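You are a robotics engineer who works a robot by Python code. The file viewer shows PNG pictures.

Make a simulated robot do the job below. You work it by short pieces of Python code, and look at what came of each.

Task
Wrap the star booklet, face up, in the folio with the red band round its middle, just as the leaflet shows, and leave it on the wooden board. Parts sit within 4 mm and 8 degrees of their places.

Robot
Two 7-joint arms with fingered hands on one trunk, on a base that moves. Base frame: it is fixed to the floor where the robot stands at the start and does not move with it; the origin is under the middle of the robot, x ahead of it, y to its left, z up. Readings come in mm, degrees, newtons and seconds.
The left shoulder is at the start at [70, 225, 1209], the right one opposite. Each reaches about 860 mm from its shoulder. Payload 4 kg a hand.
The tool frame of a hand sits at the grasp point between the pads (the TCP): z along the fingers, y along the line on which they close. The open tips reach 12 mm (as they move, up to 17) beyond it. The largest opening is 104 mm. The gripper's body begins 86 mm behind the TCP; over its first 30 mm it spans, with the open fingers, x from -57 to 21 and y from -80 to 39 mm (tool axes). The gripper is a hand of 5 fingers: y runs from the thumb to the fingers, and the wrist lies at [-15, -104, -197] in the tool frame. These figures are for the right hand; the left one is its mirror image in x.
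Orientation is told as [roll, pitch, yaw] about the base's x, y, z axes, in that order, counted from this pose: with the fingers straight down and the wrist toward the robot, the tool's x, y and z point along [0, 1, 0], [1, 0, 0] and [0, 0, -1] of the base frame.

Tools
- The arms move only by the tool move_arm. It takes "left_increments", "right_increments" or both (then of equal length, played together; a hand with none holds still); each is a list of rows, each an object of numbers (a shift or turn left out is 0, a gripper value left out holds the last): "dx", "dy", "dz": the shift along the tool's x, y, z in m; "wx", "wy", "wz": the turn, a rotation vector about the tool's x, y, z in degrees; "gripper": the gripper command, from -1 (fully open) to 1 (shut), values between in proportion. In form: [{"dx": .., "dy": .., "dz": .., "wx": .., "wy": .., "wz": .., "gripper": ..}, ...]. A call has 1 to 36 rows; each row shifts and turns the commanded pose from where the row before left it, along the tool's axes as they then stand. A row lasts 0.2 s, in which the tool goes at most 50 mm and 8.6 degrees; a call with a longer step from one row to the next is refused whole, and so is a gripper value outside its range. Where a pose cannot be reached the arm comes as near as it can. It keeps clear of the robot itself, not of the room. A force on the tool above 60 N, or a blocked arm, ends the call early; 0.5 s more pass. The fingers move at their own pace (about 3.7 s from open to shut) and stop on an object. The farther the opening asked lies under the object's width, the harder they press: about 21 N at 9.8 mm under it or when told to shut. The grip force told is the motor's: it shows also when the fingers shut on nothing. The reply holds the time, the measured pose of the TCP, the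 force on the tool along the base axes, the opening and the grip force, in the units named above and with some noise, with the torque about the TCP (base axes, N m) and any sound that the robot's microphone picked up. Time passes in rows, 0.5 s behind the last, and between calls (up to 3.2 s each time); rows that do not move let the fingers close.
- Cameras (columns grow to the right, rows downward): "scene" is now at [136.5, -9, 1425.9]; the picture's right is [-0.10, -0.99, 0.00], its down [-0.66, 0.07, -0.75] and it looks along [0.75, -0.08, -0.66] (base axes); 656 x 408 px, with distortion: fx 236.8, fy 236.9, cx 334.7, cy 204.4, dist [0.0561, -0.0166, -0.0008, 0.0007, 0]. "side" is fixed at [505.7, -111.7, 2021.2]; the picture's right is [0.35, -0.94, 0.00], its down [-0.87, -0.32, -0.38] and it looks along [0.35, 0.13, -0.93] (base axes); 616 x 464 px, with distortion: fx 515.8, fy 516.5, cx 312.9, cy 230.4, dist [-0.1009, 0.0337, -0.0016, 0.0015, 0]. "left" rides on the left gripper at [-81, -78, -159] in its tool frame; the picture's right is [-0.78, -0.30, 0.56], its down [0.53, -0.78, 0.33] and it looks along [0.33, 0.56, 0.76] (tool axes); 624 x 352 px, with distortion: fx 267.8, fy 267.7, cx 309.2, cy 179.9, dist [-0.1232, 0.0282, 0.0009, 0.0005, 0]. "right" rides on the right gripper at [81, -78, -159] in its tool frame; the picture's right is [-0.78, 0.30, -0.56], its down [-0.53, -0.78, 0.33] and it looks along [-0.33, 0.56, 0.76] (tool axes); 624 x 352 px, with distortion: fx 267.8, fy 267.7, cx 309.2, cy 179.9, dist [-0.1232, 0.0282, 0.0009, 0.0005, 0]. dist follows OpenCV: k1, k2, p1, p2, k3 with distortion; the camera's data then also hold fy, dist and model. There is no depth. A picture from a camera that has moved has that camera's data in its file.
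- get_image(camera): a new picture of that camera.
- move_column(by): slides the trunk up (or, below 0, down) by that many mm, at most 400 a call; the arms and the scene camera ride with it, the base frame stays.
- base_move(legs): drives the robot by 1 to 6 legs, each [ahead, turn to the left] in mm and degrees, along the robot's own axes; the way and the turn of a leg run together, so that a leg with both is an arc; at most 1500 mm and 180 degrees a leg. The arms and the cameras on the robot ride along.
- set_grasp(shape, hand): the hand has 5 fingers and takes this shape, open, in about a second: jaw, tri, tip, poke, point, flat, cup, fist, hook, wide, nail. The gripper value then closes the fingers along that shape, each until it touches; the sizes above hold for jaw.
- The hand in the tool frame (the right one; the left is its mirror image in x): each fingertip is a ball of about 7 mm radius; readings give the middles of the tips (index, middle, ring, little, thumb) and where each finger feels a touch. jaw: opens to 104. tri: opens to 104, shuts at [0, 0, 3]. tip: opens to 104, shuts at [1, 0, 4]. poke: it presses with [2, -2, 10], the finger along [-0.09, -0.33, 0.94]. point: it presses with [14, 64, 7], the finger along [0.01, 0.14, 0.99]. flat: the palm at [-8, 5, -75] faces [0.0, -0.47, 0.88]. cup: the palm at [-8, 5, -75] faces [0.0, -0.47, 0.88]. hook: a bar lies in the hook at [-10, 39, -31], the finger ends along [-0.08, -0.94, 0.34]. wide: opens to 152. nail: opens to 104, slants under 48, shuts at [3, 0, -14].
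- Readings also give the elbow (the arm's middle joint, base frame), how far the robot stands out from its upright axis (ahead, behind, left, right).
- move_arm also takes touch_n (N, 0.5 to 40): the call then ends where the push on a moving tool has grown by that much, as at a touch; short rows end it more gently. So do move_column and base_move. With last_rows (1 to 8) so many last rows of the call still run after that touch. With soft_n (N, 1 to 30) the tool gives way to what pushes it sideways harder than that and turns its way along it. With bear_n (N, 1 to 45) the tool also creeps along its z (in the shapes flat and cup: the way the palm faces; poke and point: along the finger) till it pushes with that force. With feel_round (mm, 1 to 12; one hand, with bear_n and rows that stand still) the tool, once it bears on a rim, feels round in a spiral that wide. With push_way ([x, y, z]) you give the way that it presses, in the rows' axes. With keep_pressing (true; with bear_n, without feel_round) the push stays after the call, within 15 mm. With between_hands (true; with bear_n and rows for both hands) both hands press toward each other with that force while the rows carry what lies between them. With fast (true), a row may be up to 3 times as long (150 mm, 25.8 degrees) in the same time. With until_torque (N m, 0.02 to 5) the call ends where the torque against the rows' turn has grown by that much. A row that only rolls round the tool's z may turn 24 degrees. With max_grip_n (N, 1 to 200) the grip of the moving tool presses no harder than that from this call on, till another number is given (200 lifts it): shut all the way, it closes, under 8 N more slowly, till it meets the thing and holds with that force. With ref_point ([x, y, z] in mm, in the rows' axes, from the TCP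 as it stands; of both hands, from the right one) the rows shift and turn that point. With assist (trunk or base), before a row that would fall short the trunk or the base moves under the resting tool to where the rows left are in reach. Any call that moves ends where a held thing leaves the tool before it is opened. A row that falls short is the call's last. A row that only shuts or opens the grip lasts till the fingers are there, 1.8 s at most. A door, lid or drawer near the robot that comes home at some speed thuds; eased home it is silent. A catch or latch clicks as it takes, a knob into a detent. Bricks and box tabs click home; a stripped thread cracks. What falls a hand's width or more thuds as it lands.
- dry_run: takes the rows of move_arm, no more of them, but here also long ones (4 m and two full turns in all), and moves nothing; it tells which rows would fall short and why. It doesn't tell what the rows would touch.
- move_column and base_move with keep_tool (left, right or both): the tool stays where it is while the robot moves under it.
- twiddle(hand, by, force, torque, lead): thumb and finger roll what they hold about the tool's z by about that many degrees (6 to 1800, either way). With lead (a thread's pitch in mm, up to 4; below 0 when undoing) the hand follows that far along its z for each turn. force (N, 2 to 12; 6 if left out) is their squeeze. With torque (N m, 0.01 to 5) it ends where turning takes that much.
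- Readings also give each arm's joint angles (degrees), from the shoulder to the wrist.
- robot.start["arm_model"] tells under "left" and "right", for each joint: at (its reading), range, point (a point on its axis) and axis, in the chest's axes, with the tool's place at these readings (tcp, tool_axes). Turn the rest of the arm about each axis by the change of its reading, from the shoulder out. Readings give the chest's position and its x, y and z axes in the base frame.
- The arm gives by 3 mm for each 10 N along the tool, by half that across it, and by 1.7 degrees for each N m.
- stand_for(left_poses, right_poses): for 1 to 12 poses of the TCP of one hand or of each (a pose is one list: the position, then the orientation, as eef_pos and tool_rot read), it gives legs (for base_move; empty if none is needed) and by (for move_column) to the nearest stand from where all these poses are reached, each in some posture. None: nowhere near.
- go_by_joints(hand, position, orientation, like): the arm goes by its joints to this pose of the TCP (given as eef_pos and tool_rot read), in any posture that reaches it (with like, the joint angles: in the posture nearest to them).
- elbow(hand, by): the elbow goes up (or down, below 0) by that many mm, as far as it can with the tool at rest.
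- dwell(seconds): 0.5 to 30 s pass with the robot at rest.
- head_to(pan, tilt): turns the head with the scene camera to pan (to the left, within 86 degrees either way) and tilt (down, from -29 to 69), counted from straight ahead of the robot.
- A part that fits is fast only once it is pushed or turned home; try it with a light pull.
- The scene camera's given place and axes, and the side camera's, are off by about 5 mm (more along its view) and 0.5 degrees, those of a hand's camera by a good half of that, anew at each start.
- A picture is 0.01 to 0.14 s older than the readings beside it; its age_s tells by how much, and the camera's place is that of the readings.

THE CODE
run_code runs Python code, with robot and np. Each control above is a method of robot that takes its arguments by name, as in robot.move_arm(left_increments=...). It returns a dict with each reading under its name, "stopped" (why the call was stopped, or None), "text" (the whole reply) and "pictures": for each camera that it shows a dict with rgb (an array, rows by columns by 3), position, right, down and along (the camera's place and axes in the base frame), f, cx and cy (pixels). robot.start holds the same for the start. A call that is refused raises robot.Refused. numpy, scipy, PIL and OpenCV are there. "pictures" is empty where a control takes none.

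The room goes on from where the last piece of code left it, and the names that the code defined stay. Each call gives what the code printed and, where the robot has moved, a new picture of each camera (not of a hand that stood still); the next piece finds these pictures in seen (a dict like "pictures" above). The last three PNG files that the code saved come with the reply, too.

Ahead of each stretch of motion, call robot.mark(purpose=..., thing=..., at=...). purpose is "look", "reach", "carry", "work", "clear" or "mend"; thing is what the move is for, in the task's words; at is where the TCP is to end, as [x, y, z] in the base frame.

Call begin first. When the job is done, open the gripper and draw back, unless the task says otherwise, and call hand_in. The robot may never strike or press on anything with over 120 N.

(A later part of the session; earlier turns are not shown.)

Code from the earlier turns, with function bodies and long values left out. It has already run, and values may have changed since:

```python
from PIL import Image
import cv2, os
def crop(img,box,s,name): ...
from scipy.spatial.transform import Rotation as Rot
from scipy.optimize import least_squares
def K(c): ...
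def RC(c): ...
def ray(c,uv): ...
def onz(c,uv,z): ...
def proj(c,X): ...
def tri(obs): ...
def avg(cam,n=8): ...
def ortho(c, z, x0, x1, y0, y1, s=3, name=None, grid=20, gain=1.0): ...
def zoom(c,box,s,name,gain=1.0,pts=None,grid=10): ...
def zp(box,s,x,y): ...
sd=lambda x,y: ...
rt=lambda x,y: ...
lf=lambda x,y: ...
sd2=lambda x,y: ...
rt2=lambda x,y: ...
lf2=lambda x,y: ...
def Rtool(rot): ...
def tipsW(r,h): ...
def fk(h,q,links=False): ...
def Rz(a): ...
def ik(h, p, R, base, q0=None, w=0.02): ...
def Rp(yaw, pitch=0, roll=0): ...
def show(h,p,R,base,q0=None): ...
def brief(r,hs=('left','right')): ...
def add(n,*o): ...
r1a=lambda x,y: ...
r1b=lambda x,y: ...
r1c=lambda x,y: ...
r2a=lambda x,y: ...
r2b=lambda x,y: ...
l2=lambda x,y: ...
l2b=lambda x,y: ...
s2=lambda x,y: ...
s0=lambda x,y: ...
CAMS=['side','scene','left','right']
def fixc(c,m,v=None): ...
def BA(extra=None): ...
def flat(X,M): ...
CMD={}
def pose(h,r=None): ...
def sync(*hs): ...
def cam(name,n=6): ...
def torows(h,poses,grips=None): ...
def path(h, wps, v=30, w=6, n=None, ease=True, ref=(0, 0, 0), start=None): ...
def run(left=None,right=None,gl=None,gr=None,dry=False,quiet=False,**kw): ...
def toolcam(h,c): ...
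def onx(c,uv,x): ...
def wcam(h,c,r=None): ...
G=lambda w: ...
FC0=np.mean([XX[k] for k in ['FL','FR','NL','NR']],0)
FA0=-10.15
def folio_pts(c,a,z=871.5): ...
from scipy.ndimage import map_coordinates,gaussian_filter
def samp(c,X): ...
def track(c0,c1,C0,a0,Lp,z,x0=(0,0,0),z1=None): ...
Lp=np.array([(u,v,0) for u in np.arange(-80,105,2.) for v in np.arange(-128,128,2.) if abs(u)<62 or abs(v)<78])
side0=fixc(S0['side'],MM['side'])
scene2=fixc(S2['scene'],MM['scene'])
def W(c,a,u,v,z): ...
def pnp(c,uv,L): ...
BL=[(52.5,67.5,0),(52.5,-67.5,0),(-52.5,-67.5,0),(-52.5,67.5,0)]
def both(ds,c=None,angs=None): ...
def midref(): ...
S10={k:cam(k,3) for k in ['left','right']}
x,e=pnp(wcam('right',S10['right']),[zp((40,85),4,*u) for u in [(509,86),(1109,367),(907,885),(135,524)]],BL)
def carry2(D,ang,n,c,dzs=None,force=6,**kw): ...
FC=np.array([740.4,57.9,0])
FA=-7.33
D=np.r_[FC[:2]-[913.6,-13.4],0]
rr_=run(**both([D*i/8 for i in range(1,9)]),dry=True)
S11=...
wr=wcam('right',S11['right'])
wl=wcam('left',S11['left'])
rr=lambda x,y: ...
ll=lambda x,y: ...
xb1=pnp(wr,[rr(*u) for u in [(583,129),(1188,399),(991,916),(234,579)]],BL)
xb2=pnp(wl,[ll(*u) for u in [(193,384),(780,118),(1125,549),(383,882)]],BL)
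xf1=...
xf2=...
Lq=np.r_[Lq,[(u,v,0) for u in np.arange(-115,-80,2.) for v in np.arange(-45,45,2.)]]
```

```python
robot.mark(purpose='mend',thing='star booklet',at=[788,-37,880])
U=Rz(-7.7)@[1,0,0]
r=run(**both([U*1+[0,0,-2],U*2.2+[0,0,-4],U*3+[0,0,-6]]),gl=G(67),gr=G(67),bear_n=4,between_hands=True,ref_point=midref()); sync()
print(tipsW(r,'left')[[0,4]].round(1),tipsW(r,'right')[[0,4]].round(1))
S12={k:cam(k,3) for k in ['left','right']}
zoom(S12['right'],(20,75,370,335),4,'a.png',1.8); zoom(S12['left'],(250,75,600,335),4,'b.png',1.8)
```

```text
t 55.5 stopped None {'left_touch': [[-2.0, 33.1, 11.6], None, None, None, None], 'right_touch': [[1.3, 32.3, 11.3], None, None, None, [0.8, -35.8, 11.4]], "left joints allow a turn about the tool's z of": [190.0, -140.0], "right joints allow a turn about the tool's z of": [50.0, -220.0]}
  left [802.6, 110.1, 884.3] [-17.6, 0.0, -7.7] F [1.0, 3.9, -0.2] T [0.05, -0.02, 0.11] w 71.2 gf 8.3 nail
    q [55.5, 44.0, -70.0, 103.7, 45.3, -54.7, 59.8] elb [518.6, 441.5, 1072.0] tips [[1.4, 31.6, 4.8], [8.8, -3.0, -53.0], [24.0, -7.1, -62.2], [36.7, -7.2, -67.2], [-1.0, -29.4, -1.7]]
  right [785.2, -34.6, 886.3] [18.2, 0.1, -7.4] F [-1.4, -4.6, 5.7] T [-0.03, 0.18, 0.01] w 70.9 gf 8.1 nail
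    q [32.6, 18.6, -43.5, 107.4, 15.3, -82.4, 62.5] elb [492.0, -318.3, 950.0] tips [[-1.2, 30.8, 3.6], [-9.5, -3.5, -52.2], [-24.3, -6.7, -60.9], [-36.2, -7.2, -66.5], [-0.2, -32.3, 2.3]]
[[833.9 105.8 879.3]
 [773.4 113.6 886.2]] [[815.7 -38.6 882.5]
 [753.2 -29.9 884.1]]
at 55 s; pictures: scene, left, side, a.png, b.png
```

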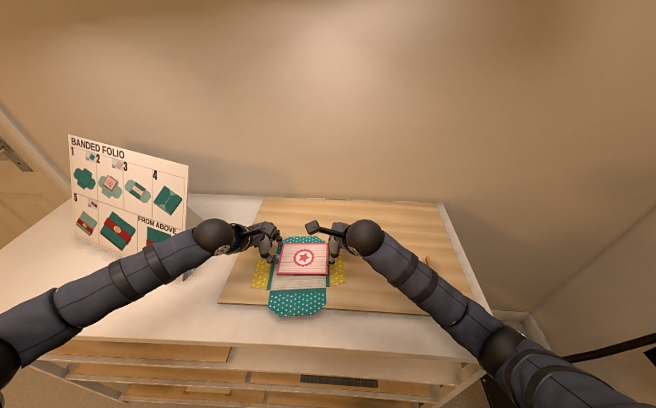

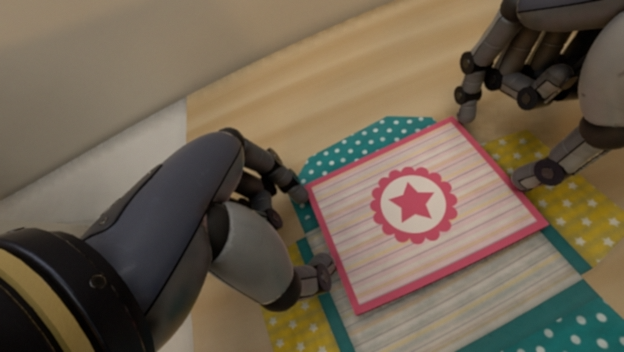

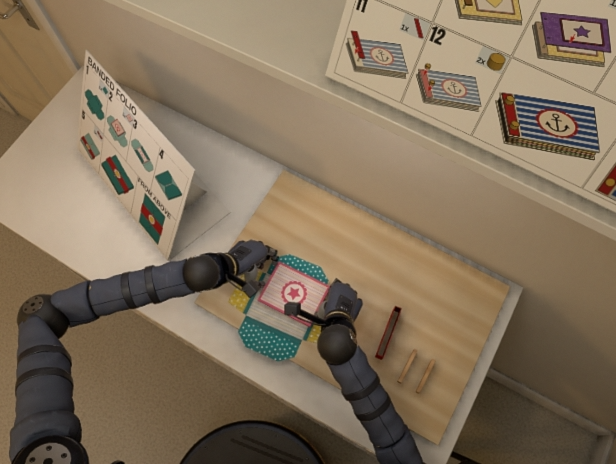

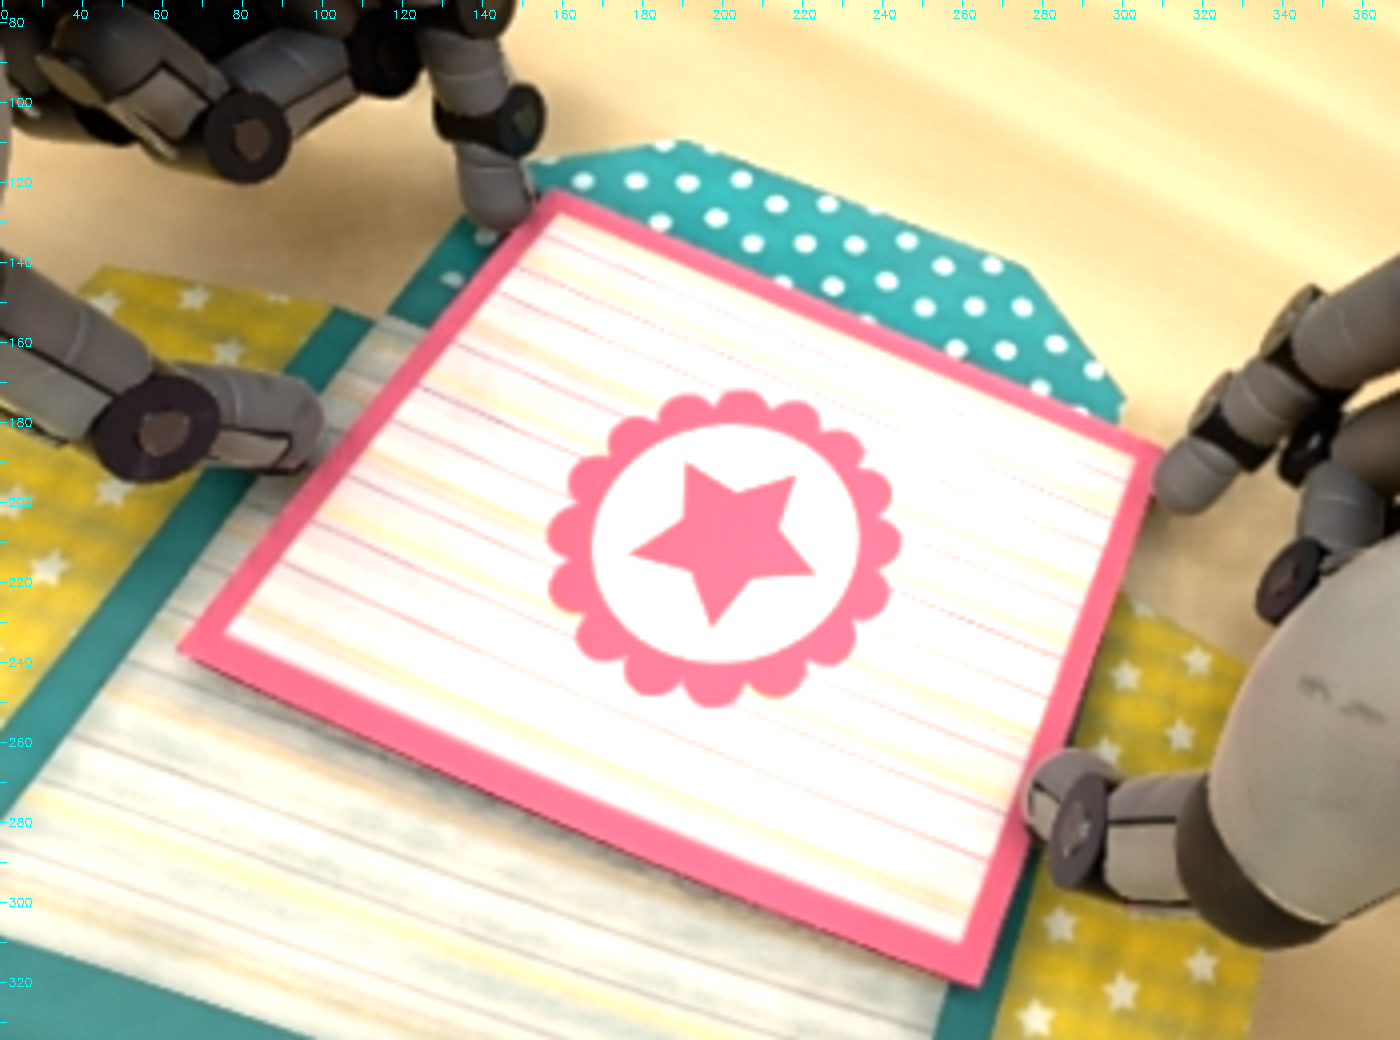

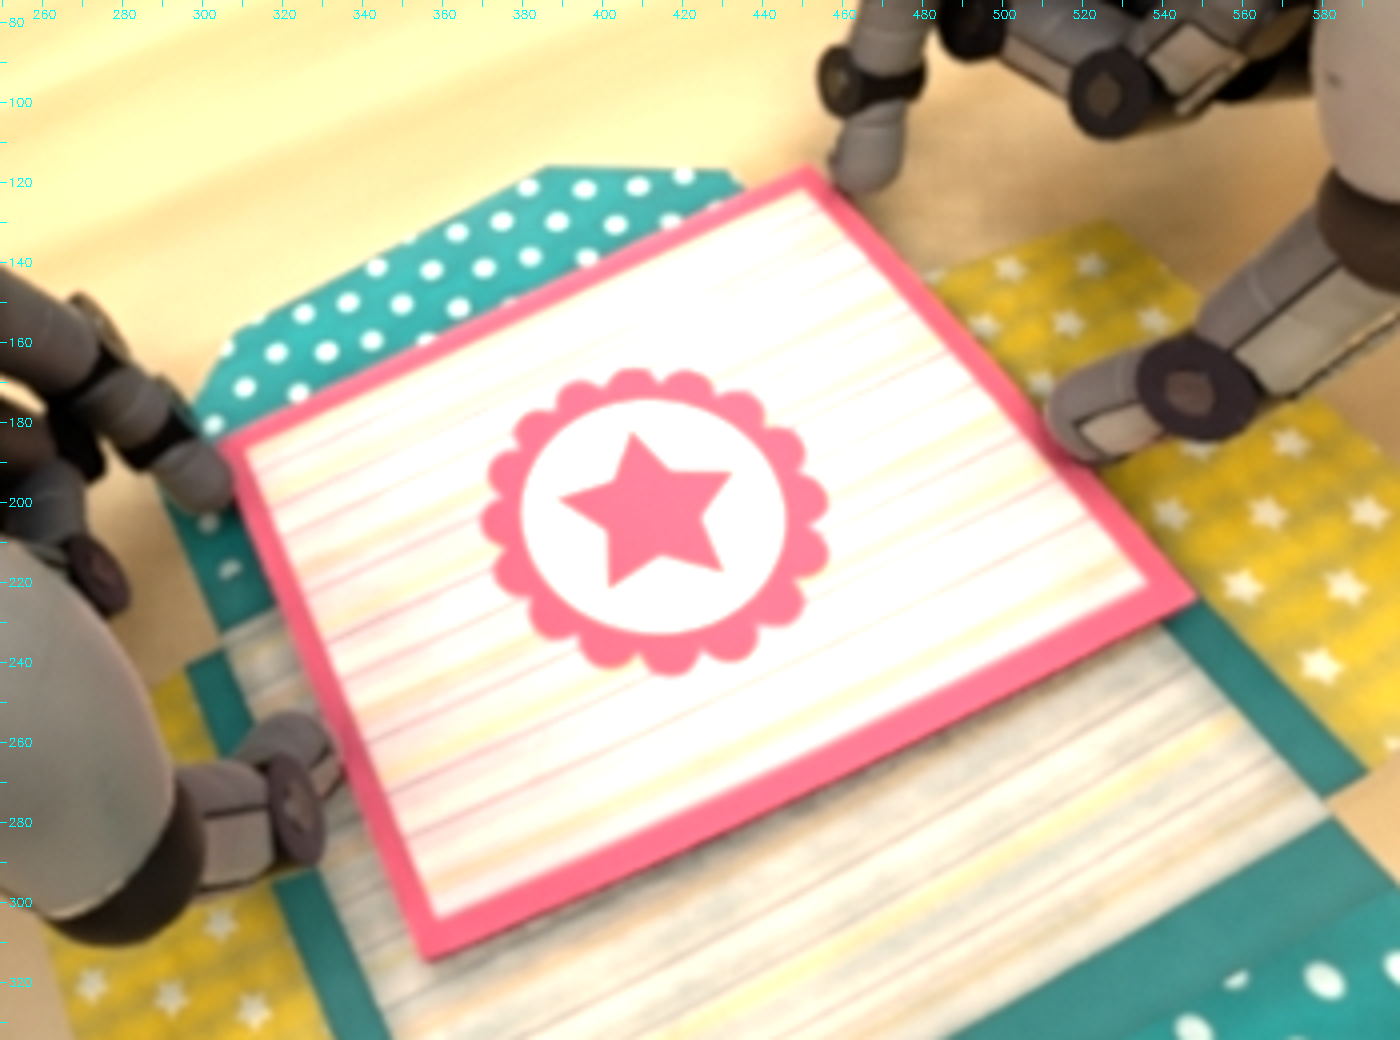

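```python
def fit2d(c,uv,L,z0=872):
    L=np.array(L,float); X=onz(c,uv,z0)
    def f(x): return (proj(c,L@Rz(x[3]).T+x[:3])-np.array(uv)).ravel()
    s=least_squares(f,np.r_[X.mean(0)-L.mean(0),-5]); return s.x.round(2),np.abs(s.fun).max().round(2)
np.set_printoptions(suppress=True)
wr=wcam('right',S12['right']); wl=wcam('left',S12['left'])
xb1=pnp(wr,[rr(*u) for u in [(553,186),(1164,449),(979,990),(174,649)]],BL); xb2=pnp(wl,[ll(*u) for u in [(215,442),(812,162),(1197,596),(424,964)]],BL)
print(xb1,xb2)
print(fit2d(wr,[rr(*u) for u in [(679,138),(1025,268),(100,265),(377,315),(1128,398)]],[(119.3,40,0),(119.3,-40,0),(44,121.3,0),(54.5,70,0),(96,-70,0)]))
print(fit2d(wl,[ll(*u) for u in [(546,165),(1113,219),(221,636),(1335,814),(729,170),(233,333)]],[(119.3,-40,0),(44,-121.3,0),(54.5,70,0),(-54.5,-70,0),(96,-70,0),(119.3,40,0)]))
BC=(xb1[0][:3]+xb2[0][:3])/2; BA_=(xb1[0][5]+xb2[0][5])/2
V=Rz(BA_)@[0,1,0]
pl,Rl=CMD['left']; pr,Rr=CMD['right']
Rl2=Rp(BA_+1.2,0,-18); Rr2=Rp(BA_-1.2,0,18)
L=[(pl+V*3+[0,0,1],Rl),(pl+V*7+[0,0,2],Rl)]; R_=[(pr-V*3+[0,0,2],Rr),(pr-V*7+[0,0,2],Rr)]
L+=path('left',[(W(BC,BA_,-1,82,885),Rl2)],n=3,start=L[-1]); R_+=path('right',[(W(BC,BA_,-1,-82,886),Rr2)],n=3,start=R_[-1])
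r=run(left=L,right=R_,gl=[None,None]+[G(72)]*3,gr=[None,None]+[G(72)]*3,max_grip_n=1); sync()
print(((tipsW(r,'left')[[0,4]]-BC)@Rz(BA_)).round(1),((tipsW(r,'right')[[0,4]]-BC)@Rz(BA_)).round(1))
```

```text
(array([783.22,  38.02, 878.11,   0.5 ,  -0.11,  -6.53]), np.float64(0.43)) (array([781.61,  37.96, 875.24,   0.05,  -0.43,  -6.4 ]), np.float64(0.53))
(array([748.29,  50.31, 872.96,  -3.25]), np.float64(1.29))
(array([746.76,  50.58, 870.04,  -3.29]), np.float64(0.88))
t 57.0 stopped None {"left joints allow a turn about the tool's z of": [200.0, -130.0], "right joints allow a turn about the tool's z of": [50.0, -230.0]}
  left [789.3, 117.2, 886.0] [-18.2, 0.0, -5.5] F [-0.9, 0.5, -0.3] T [0.0, 0.0, -0.01] w 71.8 gf 0.1 nail
    q [53.8, 46.3, -69.1, 107.4, 43.0, -55.7, 63.6] elb [508.3, 452.3, 1072.7] tips [[0.2, 42.6, 3.6], [8.8, -3.9, -46.2], [25.0, -6.5, -56.1], [37.1, -8.8, -63.1], [0.6, -44.5, 2.5]]
  right [771.6, -41.7, 884.0] [18.2, 0.1, -7.3] F [0.4, 0.0, -0.2] T [0.01, 0.01, 0.0] w 74.4 gf 0.2 nail
    q [30.5, 20.2, -43.3, 110.6, 14.9, -82.9, 63.0] elb [479.5, -324.8, 948.2] tips [[-0.3, 43.0, 4.3], [-8.8, -3.8, -46.8], [-23.7, -6.7, -55.6], [-36.0, -8.8, -62.9], [-0.4, -44.3, 3.3]]
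[[ 40.5  79.3   5.8]
 [-46.6  78.5   6.8]] [[ 41.2 -80.    3.1]
 [-46.1 -79.1   4.1]]
at 57 s; pictures: scene, right, left, side
```

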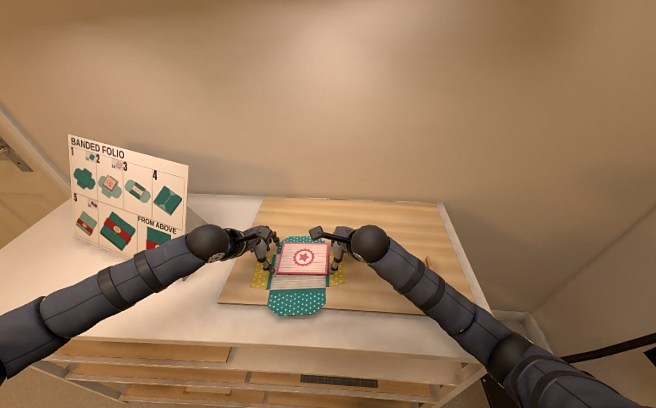

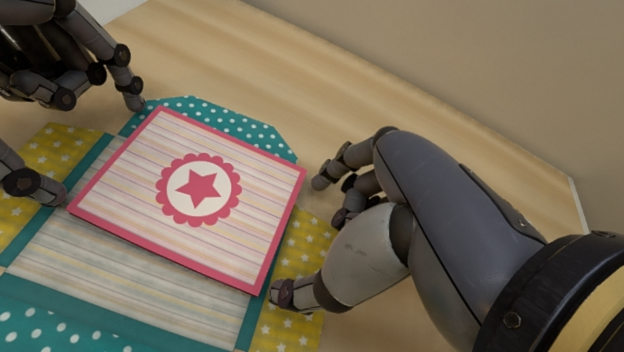

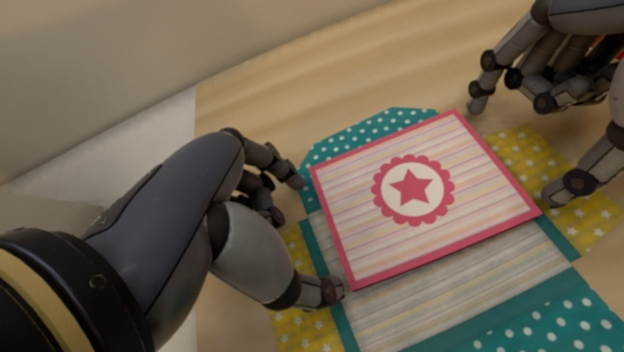

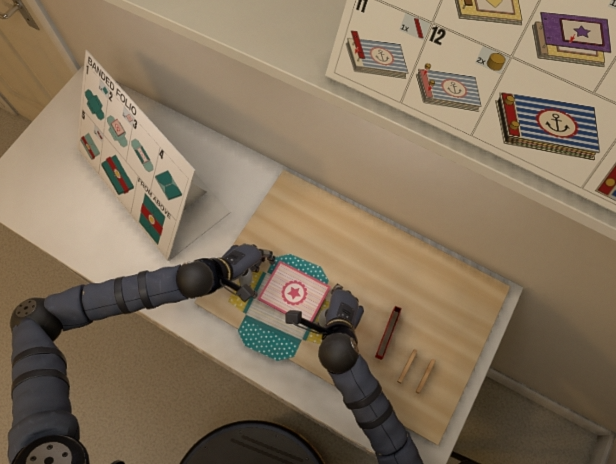

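```python
def chroma(img):
    s=img.sum(2,keepdims=True)+25; return img/s
def T6(x): return Rot.from_euler('xyz',x[3:6],degrees=True).as_matrix(),np.array(x[:3],float)
def edgefit(cs,segs,x0,free=(0,1,2,3,4,5),rng=(7,4,2.5,2),feat=None,step=3,thr=0.012,show=None,model=None):
    if isinstance(cs,dict): cs=[cs]
    x=np.array(x0,float); free=list(free)
    def geo(x):
        if model: return np.array(model(x),float)
        R,t=T6(x); return np.array(segs,float)@R.T+t
    S=geo(x); idx=[];ts=[]
    for i,(a,b) in enumerate(S):
        n=max(2,int(np.linalg.norm(b-a)/step)); idx+=[i]*(n-1); ts+=list(np.arange(1,n)/n)
    idx=np.array(idx); ts=np.array(ts)[:,None]
    def PT(x,dt=0): S=geo(x); return S[idx,0]*(1-ts-dt)+S[idx,1]*(ts+dt)
    Fs=[(chroma(c['rgb']) if feat is None else feat(c['rgb'])[...,None]) for c in cs]
    for rg in rng:
        O=[]
        for c,F in zip(cs,Fs):
            u=proj(c,PT(x)); t=proj(c,PT(x,.01))-u; t/=np.linalg.norm(t,axis=1,keepdims=True)+1e-9; n=np.c_[-t[:,1],t[:,0]]
            o=np.arange(-rg-1,rg+1.01,.25); Q=u[:,None]+o[None,:,None]*n[:,None]
            v=np.stack([map_coordinates(F[...,k],[Q[...,1],Q[...,0]],order=1,mode='nearest') for k in range(F.shape[2])],2)
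            g=np.linalg.norm(gaussian_filter(v,(0,2.5,0),order=(0,1,0),mode='nearest'),axis=2)*4
            j=g[:,4:-4].argmax(1)+4; ar=np.arange(len(j)); a,b,d=g[ar,j-1],g[ar,j],g[ar,j+1]
            off=o[j]+.25*np.clip(.5*(a-d)/(a-2*b+d-1e-12),-1,1); h,w=F.shape[:2]
            ok=(b>thr)&(b>=a)&(b>=d)&(u[:,0]>2)&(u[:,0]<w-3)&(u[:,1]>2)&(u[:,1]<h-3)
            O.append((c,ok,u+off[:,None]*n,n))
        def f(y):
            z=x.copy(); z[free]=y; X=PT(z); return np.concatenate([((proj(c,X)-q)*n).sum(1)[ok] for c,ok,q,n in O])
        s=least_squares(f,x[free],loss='cauchy',f_scale=max(.3,rg/6)); x[free]=s.x
    if show:
        c,ok,q,n=O[0]; u=proj(c,PT(x)); h,w=c['rgb'].shape[:2]
        box=(max(0,int(u[:,0].min())-15),max(0,int(u[:,1].min())-15),min(w,int(u[:,0].max())+15),min(h,int(u[:,1].max())+15)); sc=int(max(2,min(10,1100/max(box[2]-box[0],box[3]-box[1]))))
        im=zoom(c,box,sc,show,1.6)
        for p in u: cv2.circle(im,(int((p[0]-box[0]+.5)*sc),int((p[1]-box[1]+.5)*sc)),2,(0,0,255),-1)
        Image.fromarray(im).save(show)
    return x.round(2),(int((np.abs(s.fun)<.6).sum()),len(idx)*len(cs),round(float(np.median(np.abs(s.fun))),2))
def loop(P): return [(P[i],P[(i+1)%len(P)]) for i in range(len(P))]
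BSEG=loop(BL)
FSEG=[]
for s_ in (1,-1):
    P_=[(54.5*s_,70,0),(96*s_,70,0),(119.3*s_,40,0),(119.3*s_,-40,0),(96*s_,-70,0),(54.5*s_,-70,0)]; FSEG+=loop(P_)
    FSEG+=[((52.5,70*s_,0),(-52.5,70*s_,0)),((52.5,78.3*s_,0),(-52.5,78.3*s_,0)),((44,121.3*s_,0),(-44,121.3*s_,0))]
XB=np.r_[BC,0,0,BA_]; XF=np.array([747.5,50.4,871,0,0,-3.3])
def meas(n=3,show=True):
    global XB,XF; out={}
    for h in ('right','left'):
        c=wcam(h,cam(h,n)); xb,qb=edgefit(c,BSEG,XB,feat=lambda im:(im[...,0]+.5*im[...,2]-1.5*im[...,1])/(im.sum(2)+25),show=('a.png' if h=='right' and show else None))
        xf,qf=edgefit(c,FSEG,XF,free=(0,1,2,5),show=('b.png' if h=='left' and show else None))
        print(h,'book',xb,qb,'folio',xf,qf); print('   TCP in book',((pose(h)[0]-xb[:3])@Rz(xb[5])).round(1),' book in folio',((xb[:3]-xf[:3])@Rz(xf[5])).round(1),round(xb[5]-xf[5],2)); out[h]=(xb,xf,c)
    XB=(out['left'][0]+out['right'][0])/2; XF=(out['left'][1]+out['right'][1])/2
    return out
M_=meas()
```

```text
right book [783.04  37.71 879.59   0.22  -0.69  -7.28] (137, 153, 0.15) folio [748.27  50.22 873.25   0.     0.    -3.72] (175, 422, 0.3)
   TCP in book [ -1.3 -80.2   4.4]  book in folio [ 35.5 -10.2   6.3] -3.56
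left book [780.82  37.7  877.55   0.98  -0.55  -7.12] (134, 153, 0.2) folio [746.18  50.69 869.99   0.     0.    -3.67] (160, 422, 0.31)
   TCP in book [-1.4 79.9  8.5]  book in folio [ 35.4 -10.7   7.6] -3.45
at 57 s; pictures: a.png, b.png
```

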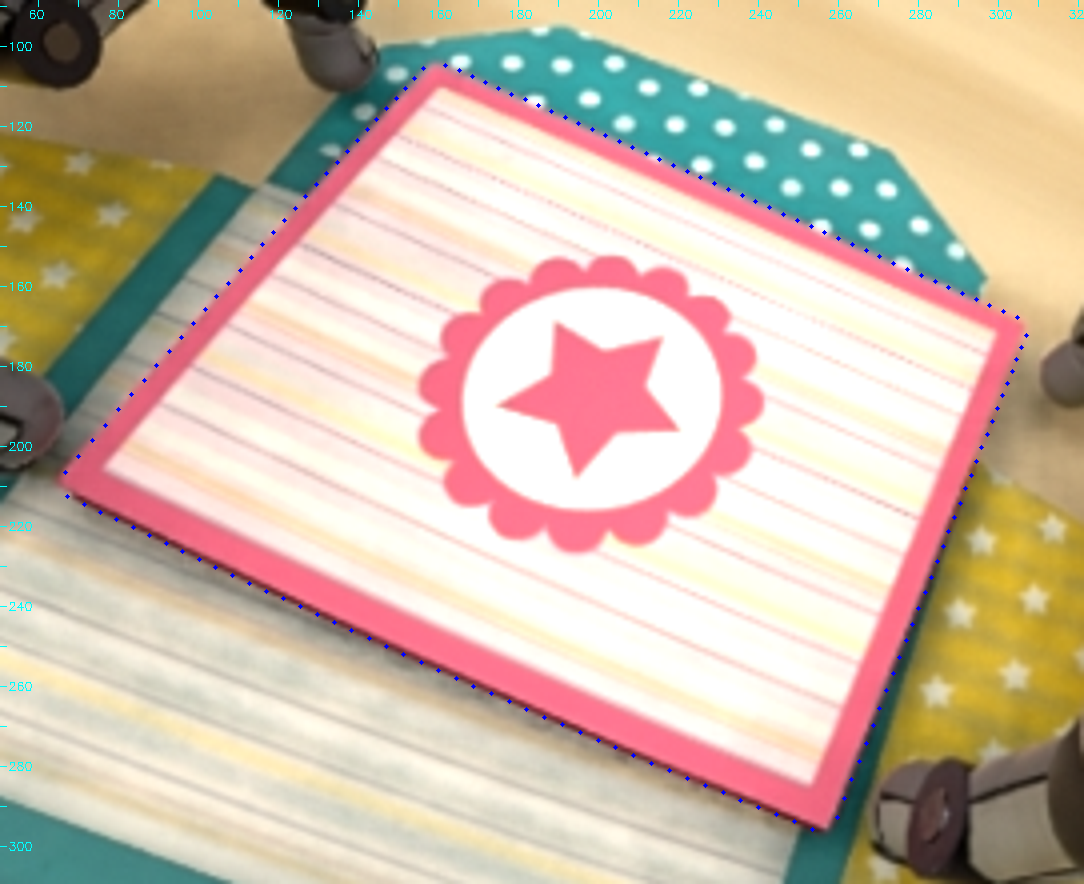

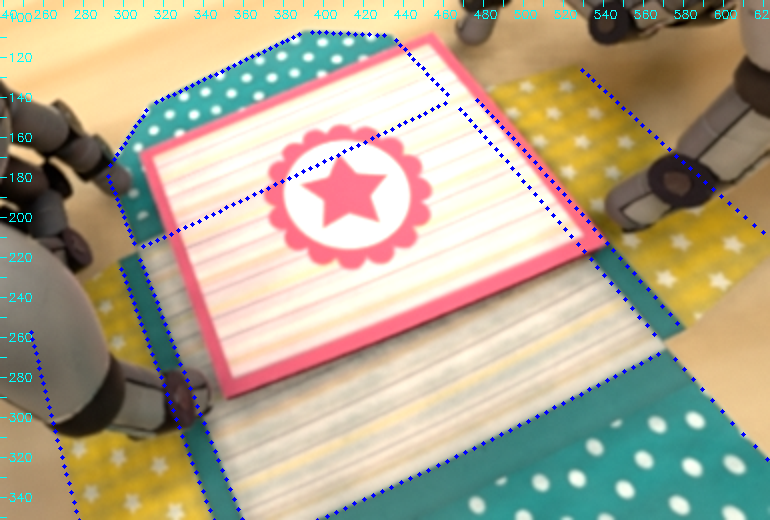

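```python
BSEG=loop([(47.5,62.5,0),(47.5,-62.5,0),(-47.5,-62.5,0),(-47.5,62.5,0)])
M_=meas(show=False)
tg={}
for h,s_,zz in (('left',1,7.2),('right',-1,3.7)):
    xb=M_[h][0]; zt=np.clip(xb[2]+zz+0.6,pose(h)[0][2]-2,pose(h)[0][2])
    tg[h]=path(h,[(W(xb,xb[5],0.8,s_*76,zt),Rp(xb[5]+s_*1.8,0,-s_*18))],n=2)
r=run(**tg,quiet=True)
r=run(left=[CMD['left']]*3,right=[CMD['right']]*3,bear_n=8,between_hands=True,ref_point=midref()); sync()
robot.mark(purpose='carry',thing='star booklet',at=[743,-22,883])
r=run(**both([(0,0,z) for z in (1.5,3.5,5)]),bear_n=8,between_hands=True,ref_point=midref()); sync()
XB[2]+=2.5
M_=meas()
```

```text
right book [776.4   34.3  890.87   0.07  -6.34  -7.3 ] (103, 140, 0.17) folio [748.28  50.19 873.28   0.     0.    -3.71] (169, 420, 0.28)
   TCP in book [  4.9 -76.   -6.9]  book in folio [ 29.1 -14.   17.6] -3.59
left book [780.07  37.59 885.14   1.05  -0.8   -7.1 ] (128, 140, 0.09) folio [746.18  50.65 869.95   0.     0.    -3.68] (161, 420, 0.3)
   TCP in book [-0.7 80.1  0.9]  book in folio [ 34.7 -10.9  15.2] -3.42
t 58.9 stopped None {'left_mean force': [0.63, 2.67, 0.51], 'left_touch': [[-2.2, 46.9, 11.2], None, None, None, [-0.4, -47.6, 10.9]], 'right_mean force': [-0.09, -2.71, 0.89], 'right_touch': [[3.2, 44.7, 10.5], None, None, None, [0.2, -44.7, 8.3]], "left joints allow a turn about the tool's z of": [200.0, -130.0], "right joints allow a turn about the tool's z of": [50.0, -230.0]}
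  left [790.0, 107.1, 886.0] [-18.0, 0.0, -5.7] F [0.5, 5.1, 1.4] T [0.05, 0.1, -0.12] w 73.4 gf 0.1 nail
    q [53.9, 44.6, -69.2, 107.1, 42.0, -57.0, 64.4] elb [512.6, 442.3, 1069.4] tips [[1.4, 42.8, 3.9], [8.8, -3.9, -46.2], [24.7, -6.8, -54.7], [36.2, -9.0, -62.0], [3.3, -44.4, 3.6]]
  right [768.5, -34.6, 884.8] [17.7, 0.1, -9.3] F [0.0, -3.5, 2.5] T [-0.04, 0.06, 0.11] w 71.5 gf 0.2 nail
    q [30.5, 18.5, -44.1, 110.7, 12.1, -85.2, 65.0] elb [481.7, -315.8, 944.5] tips [[-0.3, 43.0, 4.3], [-9.7, -3.6, -47.7], [-24.7, -7.6, -55.5], [-37.1, -9.0, -62.2], [-3.2, -44.4, 2.7]]
t 60.3 stopped stopped in row 3 (right hand): the held thing left the tool; the commanded pose is now the measured one {'left_touch': [[-3.2, 47.3, 11.3], None, None, None, [-0.7, -48.8, 10.8]], 'right_touch': [[1.7, 47.8, 10.4], None, None, None, None], "left joints allow a turn about the tool's z of": [200.0, -130.0], "right joints allow a turn about the tool's z of": [40.0, -230.0], 'stopped in row 3 (right hand)': 'the held thing left the tool; the commanded pose is now the measured one'}
  left [790.7, 105.4, 890.2] [-17.9, -0.1, -4.9] F [1.3, 3.7, 0.4] T [0.04, 0.06, 0.16] w 75.4 gf 0.0 nail
    q [54.2, 44.3, -69.0, 107.5, 41.7, -58.2, 65.3] elb [512.0, 443.5, 1069.2] tips [[-0.4, 42.9, 4.0], [8.8, -3.9, -46.2], [24.7, -6.8, -54.7], [36.2, -9.0, -62.0], [-0.8, -44.1, 3.7]]
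  right [769.5, -33.6, 889.4] [17.4, 0.2, -10.2] F [-0.3, -3.8, 1.3] T [-0.04, -0.03, -0.16] w 72.2 gf 0.0 nail
    q [31.0, 17.9, -44.1, 110.6, 11.6, -86.5, 65.5] elb [481.0, -315.7, 943.3] tips [[-1.6, 43.4, 3.9], [-9.4, -4.3, -47.0], [-23.9, -6.6, -56.4], [-35.4, -8.8, -63.0], [-1.0, -45.3, 3.2]]
right book [778.51  35.79 891.72   0.57 -10.84  -6.12] (90, 140, 0.16) folio [749.6   46.52 873.89   0.     0.    -2.74] (158, 420, 0.2)
   TCP in book [ -1.6 -70.   -2.3]  book in folio [29.4 -9.3 17.8] -3.38
left book [776.78  36.9  893.99   1.47  -5.42  -5.93] (92, 140, 0.2) folio [748.58  46.23 870.62   0.     0.    -2.79] (145, 420, 0.4)
   TCP in book [ 6.8 69.6 -3.8]  book in folio [28.6 -7.9 23.4] -3.14
at 60 s; pictures: scene, right, left, side, a.png, b.png
```

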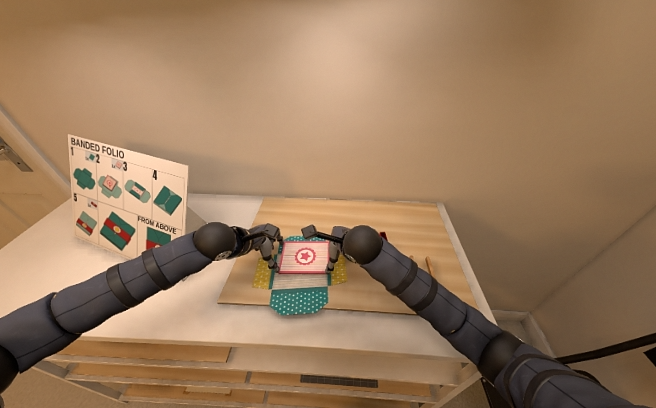

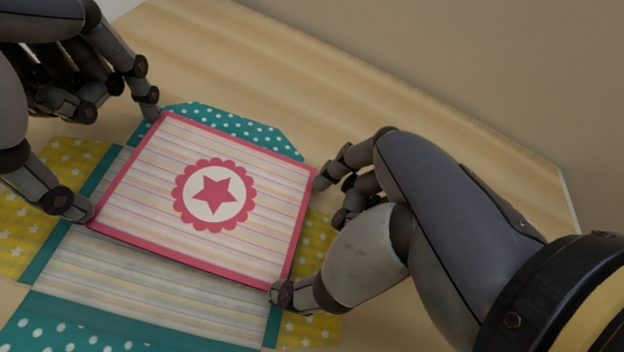

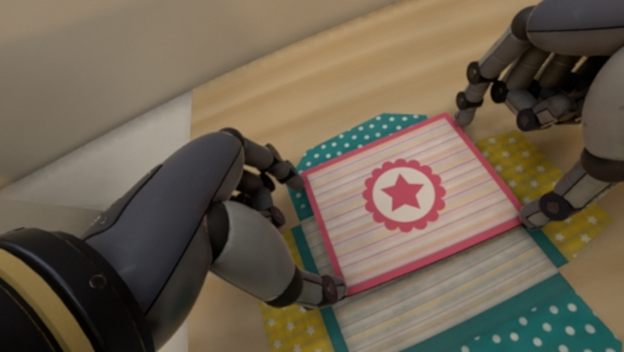

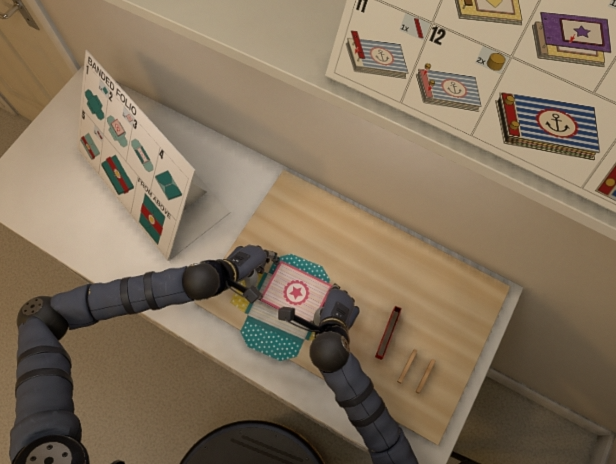

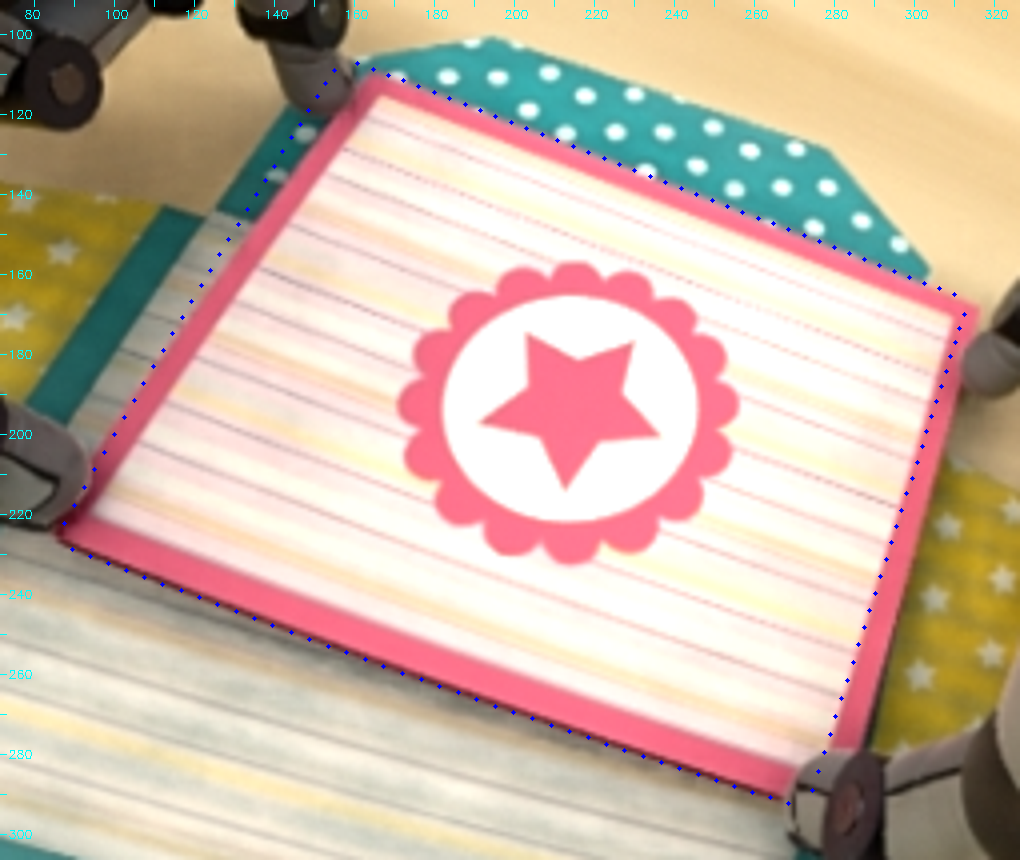

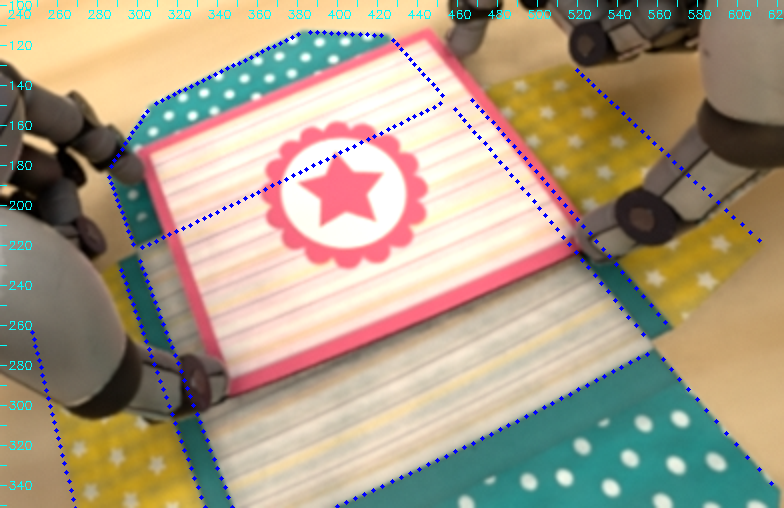

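```python
import inspect
def edgefit(cs,segs,x0,free=(0,1,2,3,4,5),rng=(7,4,2.5,2),feat=None,step=3,thr=0.012,show=None,model=None,pol=0):
    if isinstance(cs,dict): cs=[cs]
    x=np.array(x0,float); free=list(free)
    def geo(x):
        if model: return np.array(model(x),float)
        R,t=T6(x); return np.array(segs,float)@R.T+t
    S=geo(x); idx=[];ts=[]
    for i,(a,b) in enumerate(S):
        n=max(2,int(np.linalg.norm(b-a)/step)); idx+=[i]*(n-1); ts+=list(np.arange(1,n)/n)
    idx=np.array(idx); ts=np.array(ts)[:,None]
    def PT(x,dt=0): S=geo(x); return S[idx,0]*(1-ts-dt)+S[idx,1]*(ts+dt)
    Fs=[(chroma(c['rgb']) if feat is None else feat(c['rgb'])[...,None]) for c in cs]
    for rg in rng:
        O=[]
        for c,F in zip(cs,Fs):
            u=proj(c,PT(x)); t=proj(c,PT(x,.01))-u; t/=np.linalg.norm(t,axis=1,keepdims=True)+1e-9; n=np.c_[-t[:,1],t[:,0]]
            o=np.arange(-rg-1,rg+1.01,.25); Q=u[:,None]+o[None,:,None]*n[:,None]
            v=np.stack([map_coordinates(F[...,k],[Q[...,1],Q[...,0]],order=1,mode='nearest') for k in range(F.shape[2])],2)
            g=gaussian_filter(v,(0,2.5,0),order=(0,1,0),mode='nearest')*4
            g=g[...,0]*pol if pol else np.linalg.norm(g,axis=2)
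            j=g[:,4:-4].argmax(1)+4; ar=np.arange(len(j)); a,b,d=g[ar,j-1],g[ar,j],g[ar,j+1]
            off=o[j]+.25*np.clip(.5*(a-d)/(a-2*b+d-1e-12),-1,1); h,w=F.shape[:2]
            ok=(b>thr)&(b>=a)&(b>=d)&(u[:,0]>2)&(u[:,0]<w-3)&(u[:,1]>2)&(u[:,1]<h-3)
            O.append((c,ok,u+off[:,None]*n,n))
        def f(y):
            z=x.copy(); z[free]=y; X=PT(z); return np.concatenate([((proj(c,X)-q)*n).sum(1)[ok] for c,ok,q,n in O])
        s=least_squares(f,x[free],loss='cauchy',f_scale=max(.3,rg/6)); x[free]=s.x
    if show:
        c,ok,q,n=O[0]; u=proj(c,PT(x)); h,w=c['rgb'].shape[:2]
        box=(max(0,int(u[:,0].min())-15),max(0,int(u[:,1].min())-15),min(w,int(u[:,0].max())+15),min(h,int(u[:,1].max())+15)); sc=int(max(2,min(10,1100/max(box[2]-box[0],box[3]-box[1]))))
        im=zoom(c,box,sc,show,1.6)
        for p in u: cv2.circle(im,(int((p[0]-box[0]+.5)*sc),int((p[1]-box[1]+.5)*sc)),2,(0,0,255),-1)
        Image.fromarray(im).save(show)
    return x.round(2),(int((np.abs(s.fun)<.6).sum()),len(idx)*len(cs),round(float(np.median(np.abs(s.fun))),2))
pink=lambda im:(im[...,0]-im[...,1])/(im[...,0]+15)
def meas(n=3,show=True,hs=('right','left')):
    global XB,XF; out={}
    for h in hs:
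        c=wcam(h,cam(h,n)); xb,qb=edgefit(c,BSEG,XB,feat=pink,pol=-1,rng=(10,6,3,2),thr=.04,show=('a.png' if h==hs[0] and show else None))
        xf,qf=edgefit(c,FSEG,XF,free=(0,1,2,5),show=('b.png' if h==hs[-1] and show else None))
        print(h,'book',xb,qb,'folio',xf,qf); print('   TCP in book',((pose(h)[0]-xb[:3])@Rz(xb[5])).round(1),' book in folio',((xb[:3]-xf[:3])@Rz(xf[5])).round(1),round(xb[5]-xf[5],2)); out[h]=(xb,xf,c)
    XB=np.mean([out[h][0] for h in hs],0); XF=np.mean([out[h][1] for h in hs],0)
    return out
XB=np.array([783,34,878,0,0,-6.]); M_=meas()
```

```text
right book [785.2   33.97 882.03   0.88  -1.1   -5.93] (138, 140, 0.04) folio [749.6   46.54 873.89   0.     0.    -2.74] (158, 422, 0.19)
   TCP in book [ -8.6 -68.8   7.4]  book in folio [ 36.2 -10.9   8.1] -3.19
left book [784.08  33.33 879.3    0.71  -1.48  -5.89] (138, 140, 0.03) folio [748.58  46.23 870.6    0.     0.    -2.78] (140, 422, 0.38)
   TCP in book [-0.8 72.4 10.9]  book in folio [ 36.1 -11.2   8.7] -3.11
at 60 s; pictures: a.png, b.png
```

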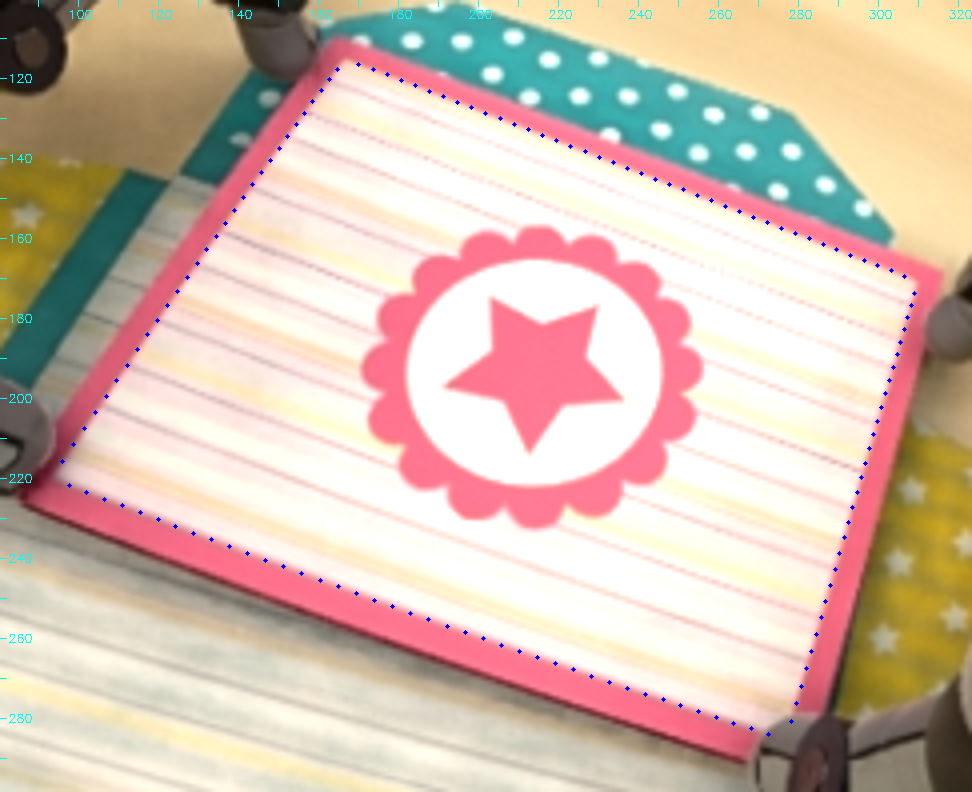

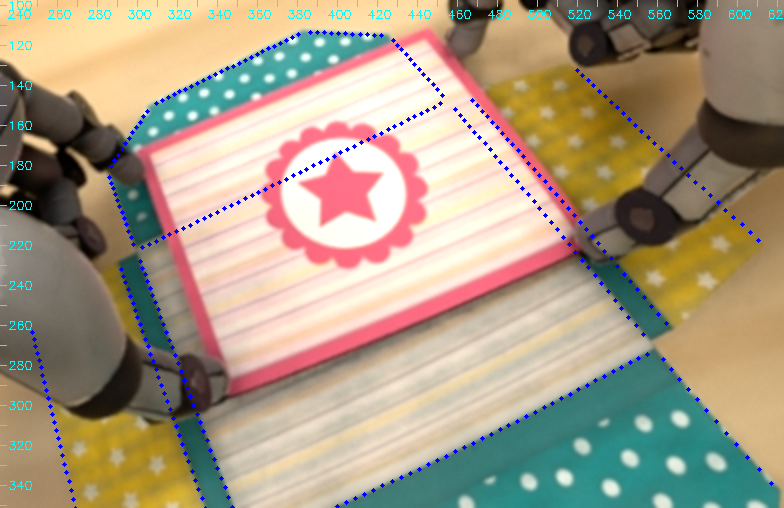

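```python
robot.mark(purpose='mend',thing='star booklet',at=[782,-30,885])
xfr=M_['right'][1]; xfl=M_['left'][1]; FA=-2.76
V=Rz(FA)@[0,1,0]; pl,Rl=CMD['left']; pr,Rr=CMD['right']
L=[(pl+V*1+[0,0,-2],Rl),(pl+V*7+[0,0,-2],Rl)]; R_=[(pr-V*1+[0,0,-1.5],Rr),(pr-V*8+[0,0,-1.5],Rr)]
L+=path('left',[(W(xfl,FA,0,92,887),Rp(FA,0,-18))],n=5,start=L[-1]); R_+=path('right',[(W(xfr,FA,33,-93,887),Rp(-5,0,18)),(W(xfr,FA,33,-90,885),None)],n=5,start=R_[-1])
r=run(left=L,right=R_,gl=[None,None]+[G(50)]*5); sync()
p,R=CMD['left']
r=run(left=[(p+[0,0,-2*i],R) for i in range(1,11)],touch_n=3)
M_=meas(show=False)
```

```text
t 62.1 stopped None {"left joints allow a turn about the tool's z of": [40.0, -120.0], "right joints allow a turn about the tool's z of": [50.0, -220.0]}
  left [753.0, 138.6, 887.9] [-18.1, -0.1, -2.8] F [-1.0, -0.7, -0.3] T [0.01, 0.01, -0.02] w 50.5 gf 0.0 nail
    q [49.6, 52.2, -67.6, 116.2, 38.8, -57.7, 69.4] elb [475.6, 474.2, 1076.2] tips [[-1.1, 31.5, -10.6], [8.8, -3.9, -46.2], [25.4, -7.2, -55.1], [36.8, -9.4, -62.6], [-1.4, -33.8, -13.9]]
  right [779.7, -45.6, 885.1] [18.0, -0.1, -4.7] F [-0.1, -0.2, -0.2] T [0.0, 0.01, 0.03] w 73.1 gf 0.0 nail
    q [31.2, 20.9, -42.4, 109.1, 17.5, -80.8, 59.6] elb [483.6, -328.1, 950.1] tips [[-0.6, 43.0, 4.0], [-9.4, -4.3, -47.0], [-23.9, -6.6, -56.4], [-35.4, -8.8, -63.0], [-1.0, -45.3, 3.2]]
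t 64.4 stopped None {"left joints allow a turn about the tool's z of": [30.0, -120.0]}
  left [753.6, 137.2, 867.2] [-18.0, -0.1, -2.9] F [-0.1, -0.3, -0.6] T [0.01, 0.01, -0.03] w 49.8 gf 0.0 nail
    q [47.6, 51.5, -68.1, 114.5, 36.5, -55.6, 69.5] elb [473.3, 471.5, 1070.3] tips [[-1.7, 31.6, -13.6], [8.8, -3.9, -46.2], [25.3, -7.2, -55.0], [36.9, -9.2, -60.9], [-1.4, -33.8, -13.9]]
right book [785.42  33.39 879.79   0.13   0.16  -5.55] (140, 140, 0.03) folio [750.56  45.44 873.78   0.     0.    -2.8 ] (163, 420, 0.17)
   TCP in book [  1.9 -79.3   5.3]  book in folio [ 35.4 -10.3   6. ] -2.75
left book [779.02  36.18 890.54   9.35  -4.48  -2.11] (85, 140, 0.06) folio [748.57  46.01 869.63   0.     0.    -2.68] (185, 420, 0.32)
   TCP in book [-29.1 100.  -23.3]  book in folio [30.9 -8.4 20.9] 0.57
at 64 s; pictures: scene, right, left, side
```

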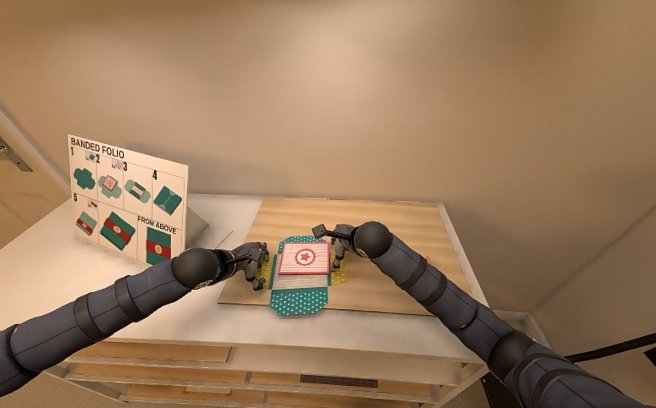

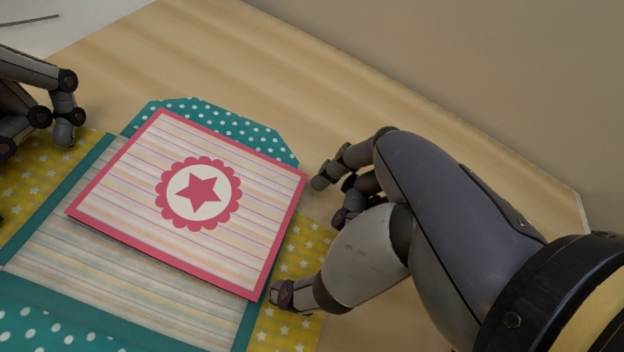

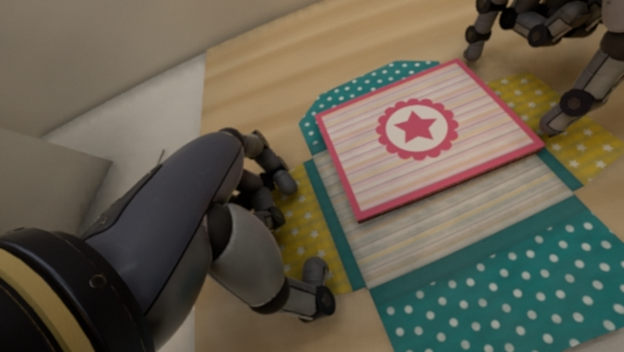

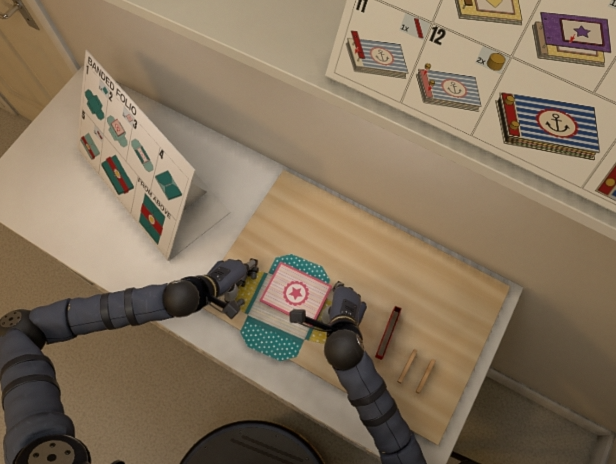

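```python
XB=M_['right'][0]; xfr=M_['right'][1]
r=run(left=[CMD['left']]*2,bear_n=3,keep_pressing=True); sync()
r=run(right=path('right',[(W(xfr,FA,35,-75.2,885),Rp(FA,0,18))],n=6))
XB=np.r_[W(xfr,FA,35,0,878.5),0,0,FA]; M_=meas()
```

```text
t 65.2 stopped None {'left_mean force': [-0.75, 0.45, 2.0], 'left_still pressing with': 3, 'left_touch': [None, None, None, None, [3.0, -27.7, -4.6]], 'right_mean force': [0.36, -0.13, -0.39], "left joints allow a turn about the tool's z of": [30.0, -120.0]}
  left [753.1, 136.8, 866.1] [-18.2, -0.2, -3.0] F [-0.6, 0.7, 4.3] T [0.03, 0.12, 0.0] w 49.3 gf 0.1 nail
    q [47.5, 51.3, -68.2, 114.3, 36.4, -55.6, 69.5] elb [473.3, 471.5, 1070.3] tips [[-1.7, 31.6, -13.6], [8.8, -3.9, -46.2], [25.3, -7.2, -55.0], [36.9, -9.2, -60.9], [-1.5, -32.8, -13.5]]
t 66.9 stopped None {'left_still pressing with': 3, 'left_touch': [None, None, None, None, [3.0, -27.5, -4.1]], "right joints allow a turn about the tool's z of": [50.0, -220.0]}
  right [781.3, -30.1, 885.3] [18.3, -0.2, -2.9] F [-0.9, 1.0, -0.2] T [-0.03, 0.03, 0.02] w 73.2 gf 0.1 nail
    q [32.0, 19.3, -43.3, 107.6, 17.8, -79.9, 58.5] elb [488.9, -320.2, 947.2] tips [[-0.6, 43.0, 4.0], [-9.4, -4.3, -47.0], [-23.9, -6.6, -56.4], [-35.4, -8.8, -63.0], [-1.0, -45.3, 3.2]]
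right book [785.2   44.22 880.04   0.14   0.18  -3.5 ] (140, 140, 0.04) folio [750.63  46.34 874.29   0.     0.    -2.83] (199, 422, 0.29)
   TCP in book [  0.6 -74.4   5.3]  book in folio [34.6 -0.4  5.8] -0.67
left book [776.79  44.66 888.1   -0.17   4.6   -3.39] (111, 140, 0.03) folio [748.02  46.98 871.67   0.     0.    -2.68] (205, 422, 0.31)
   TCP in book [-29.2  91.1 -20.4]  book in folio [28.8 -1.  16.4] -0.71
at 67 s; pictures: scene, right, side, a.png, b.png
```

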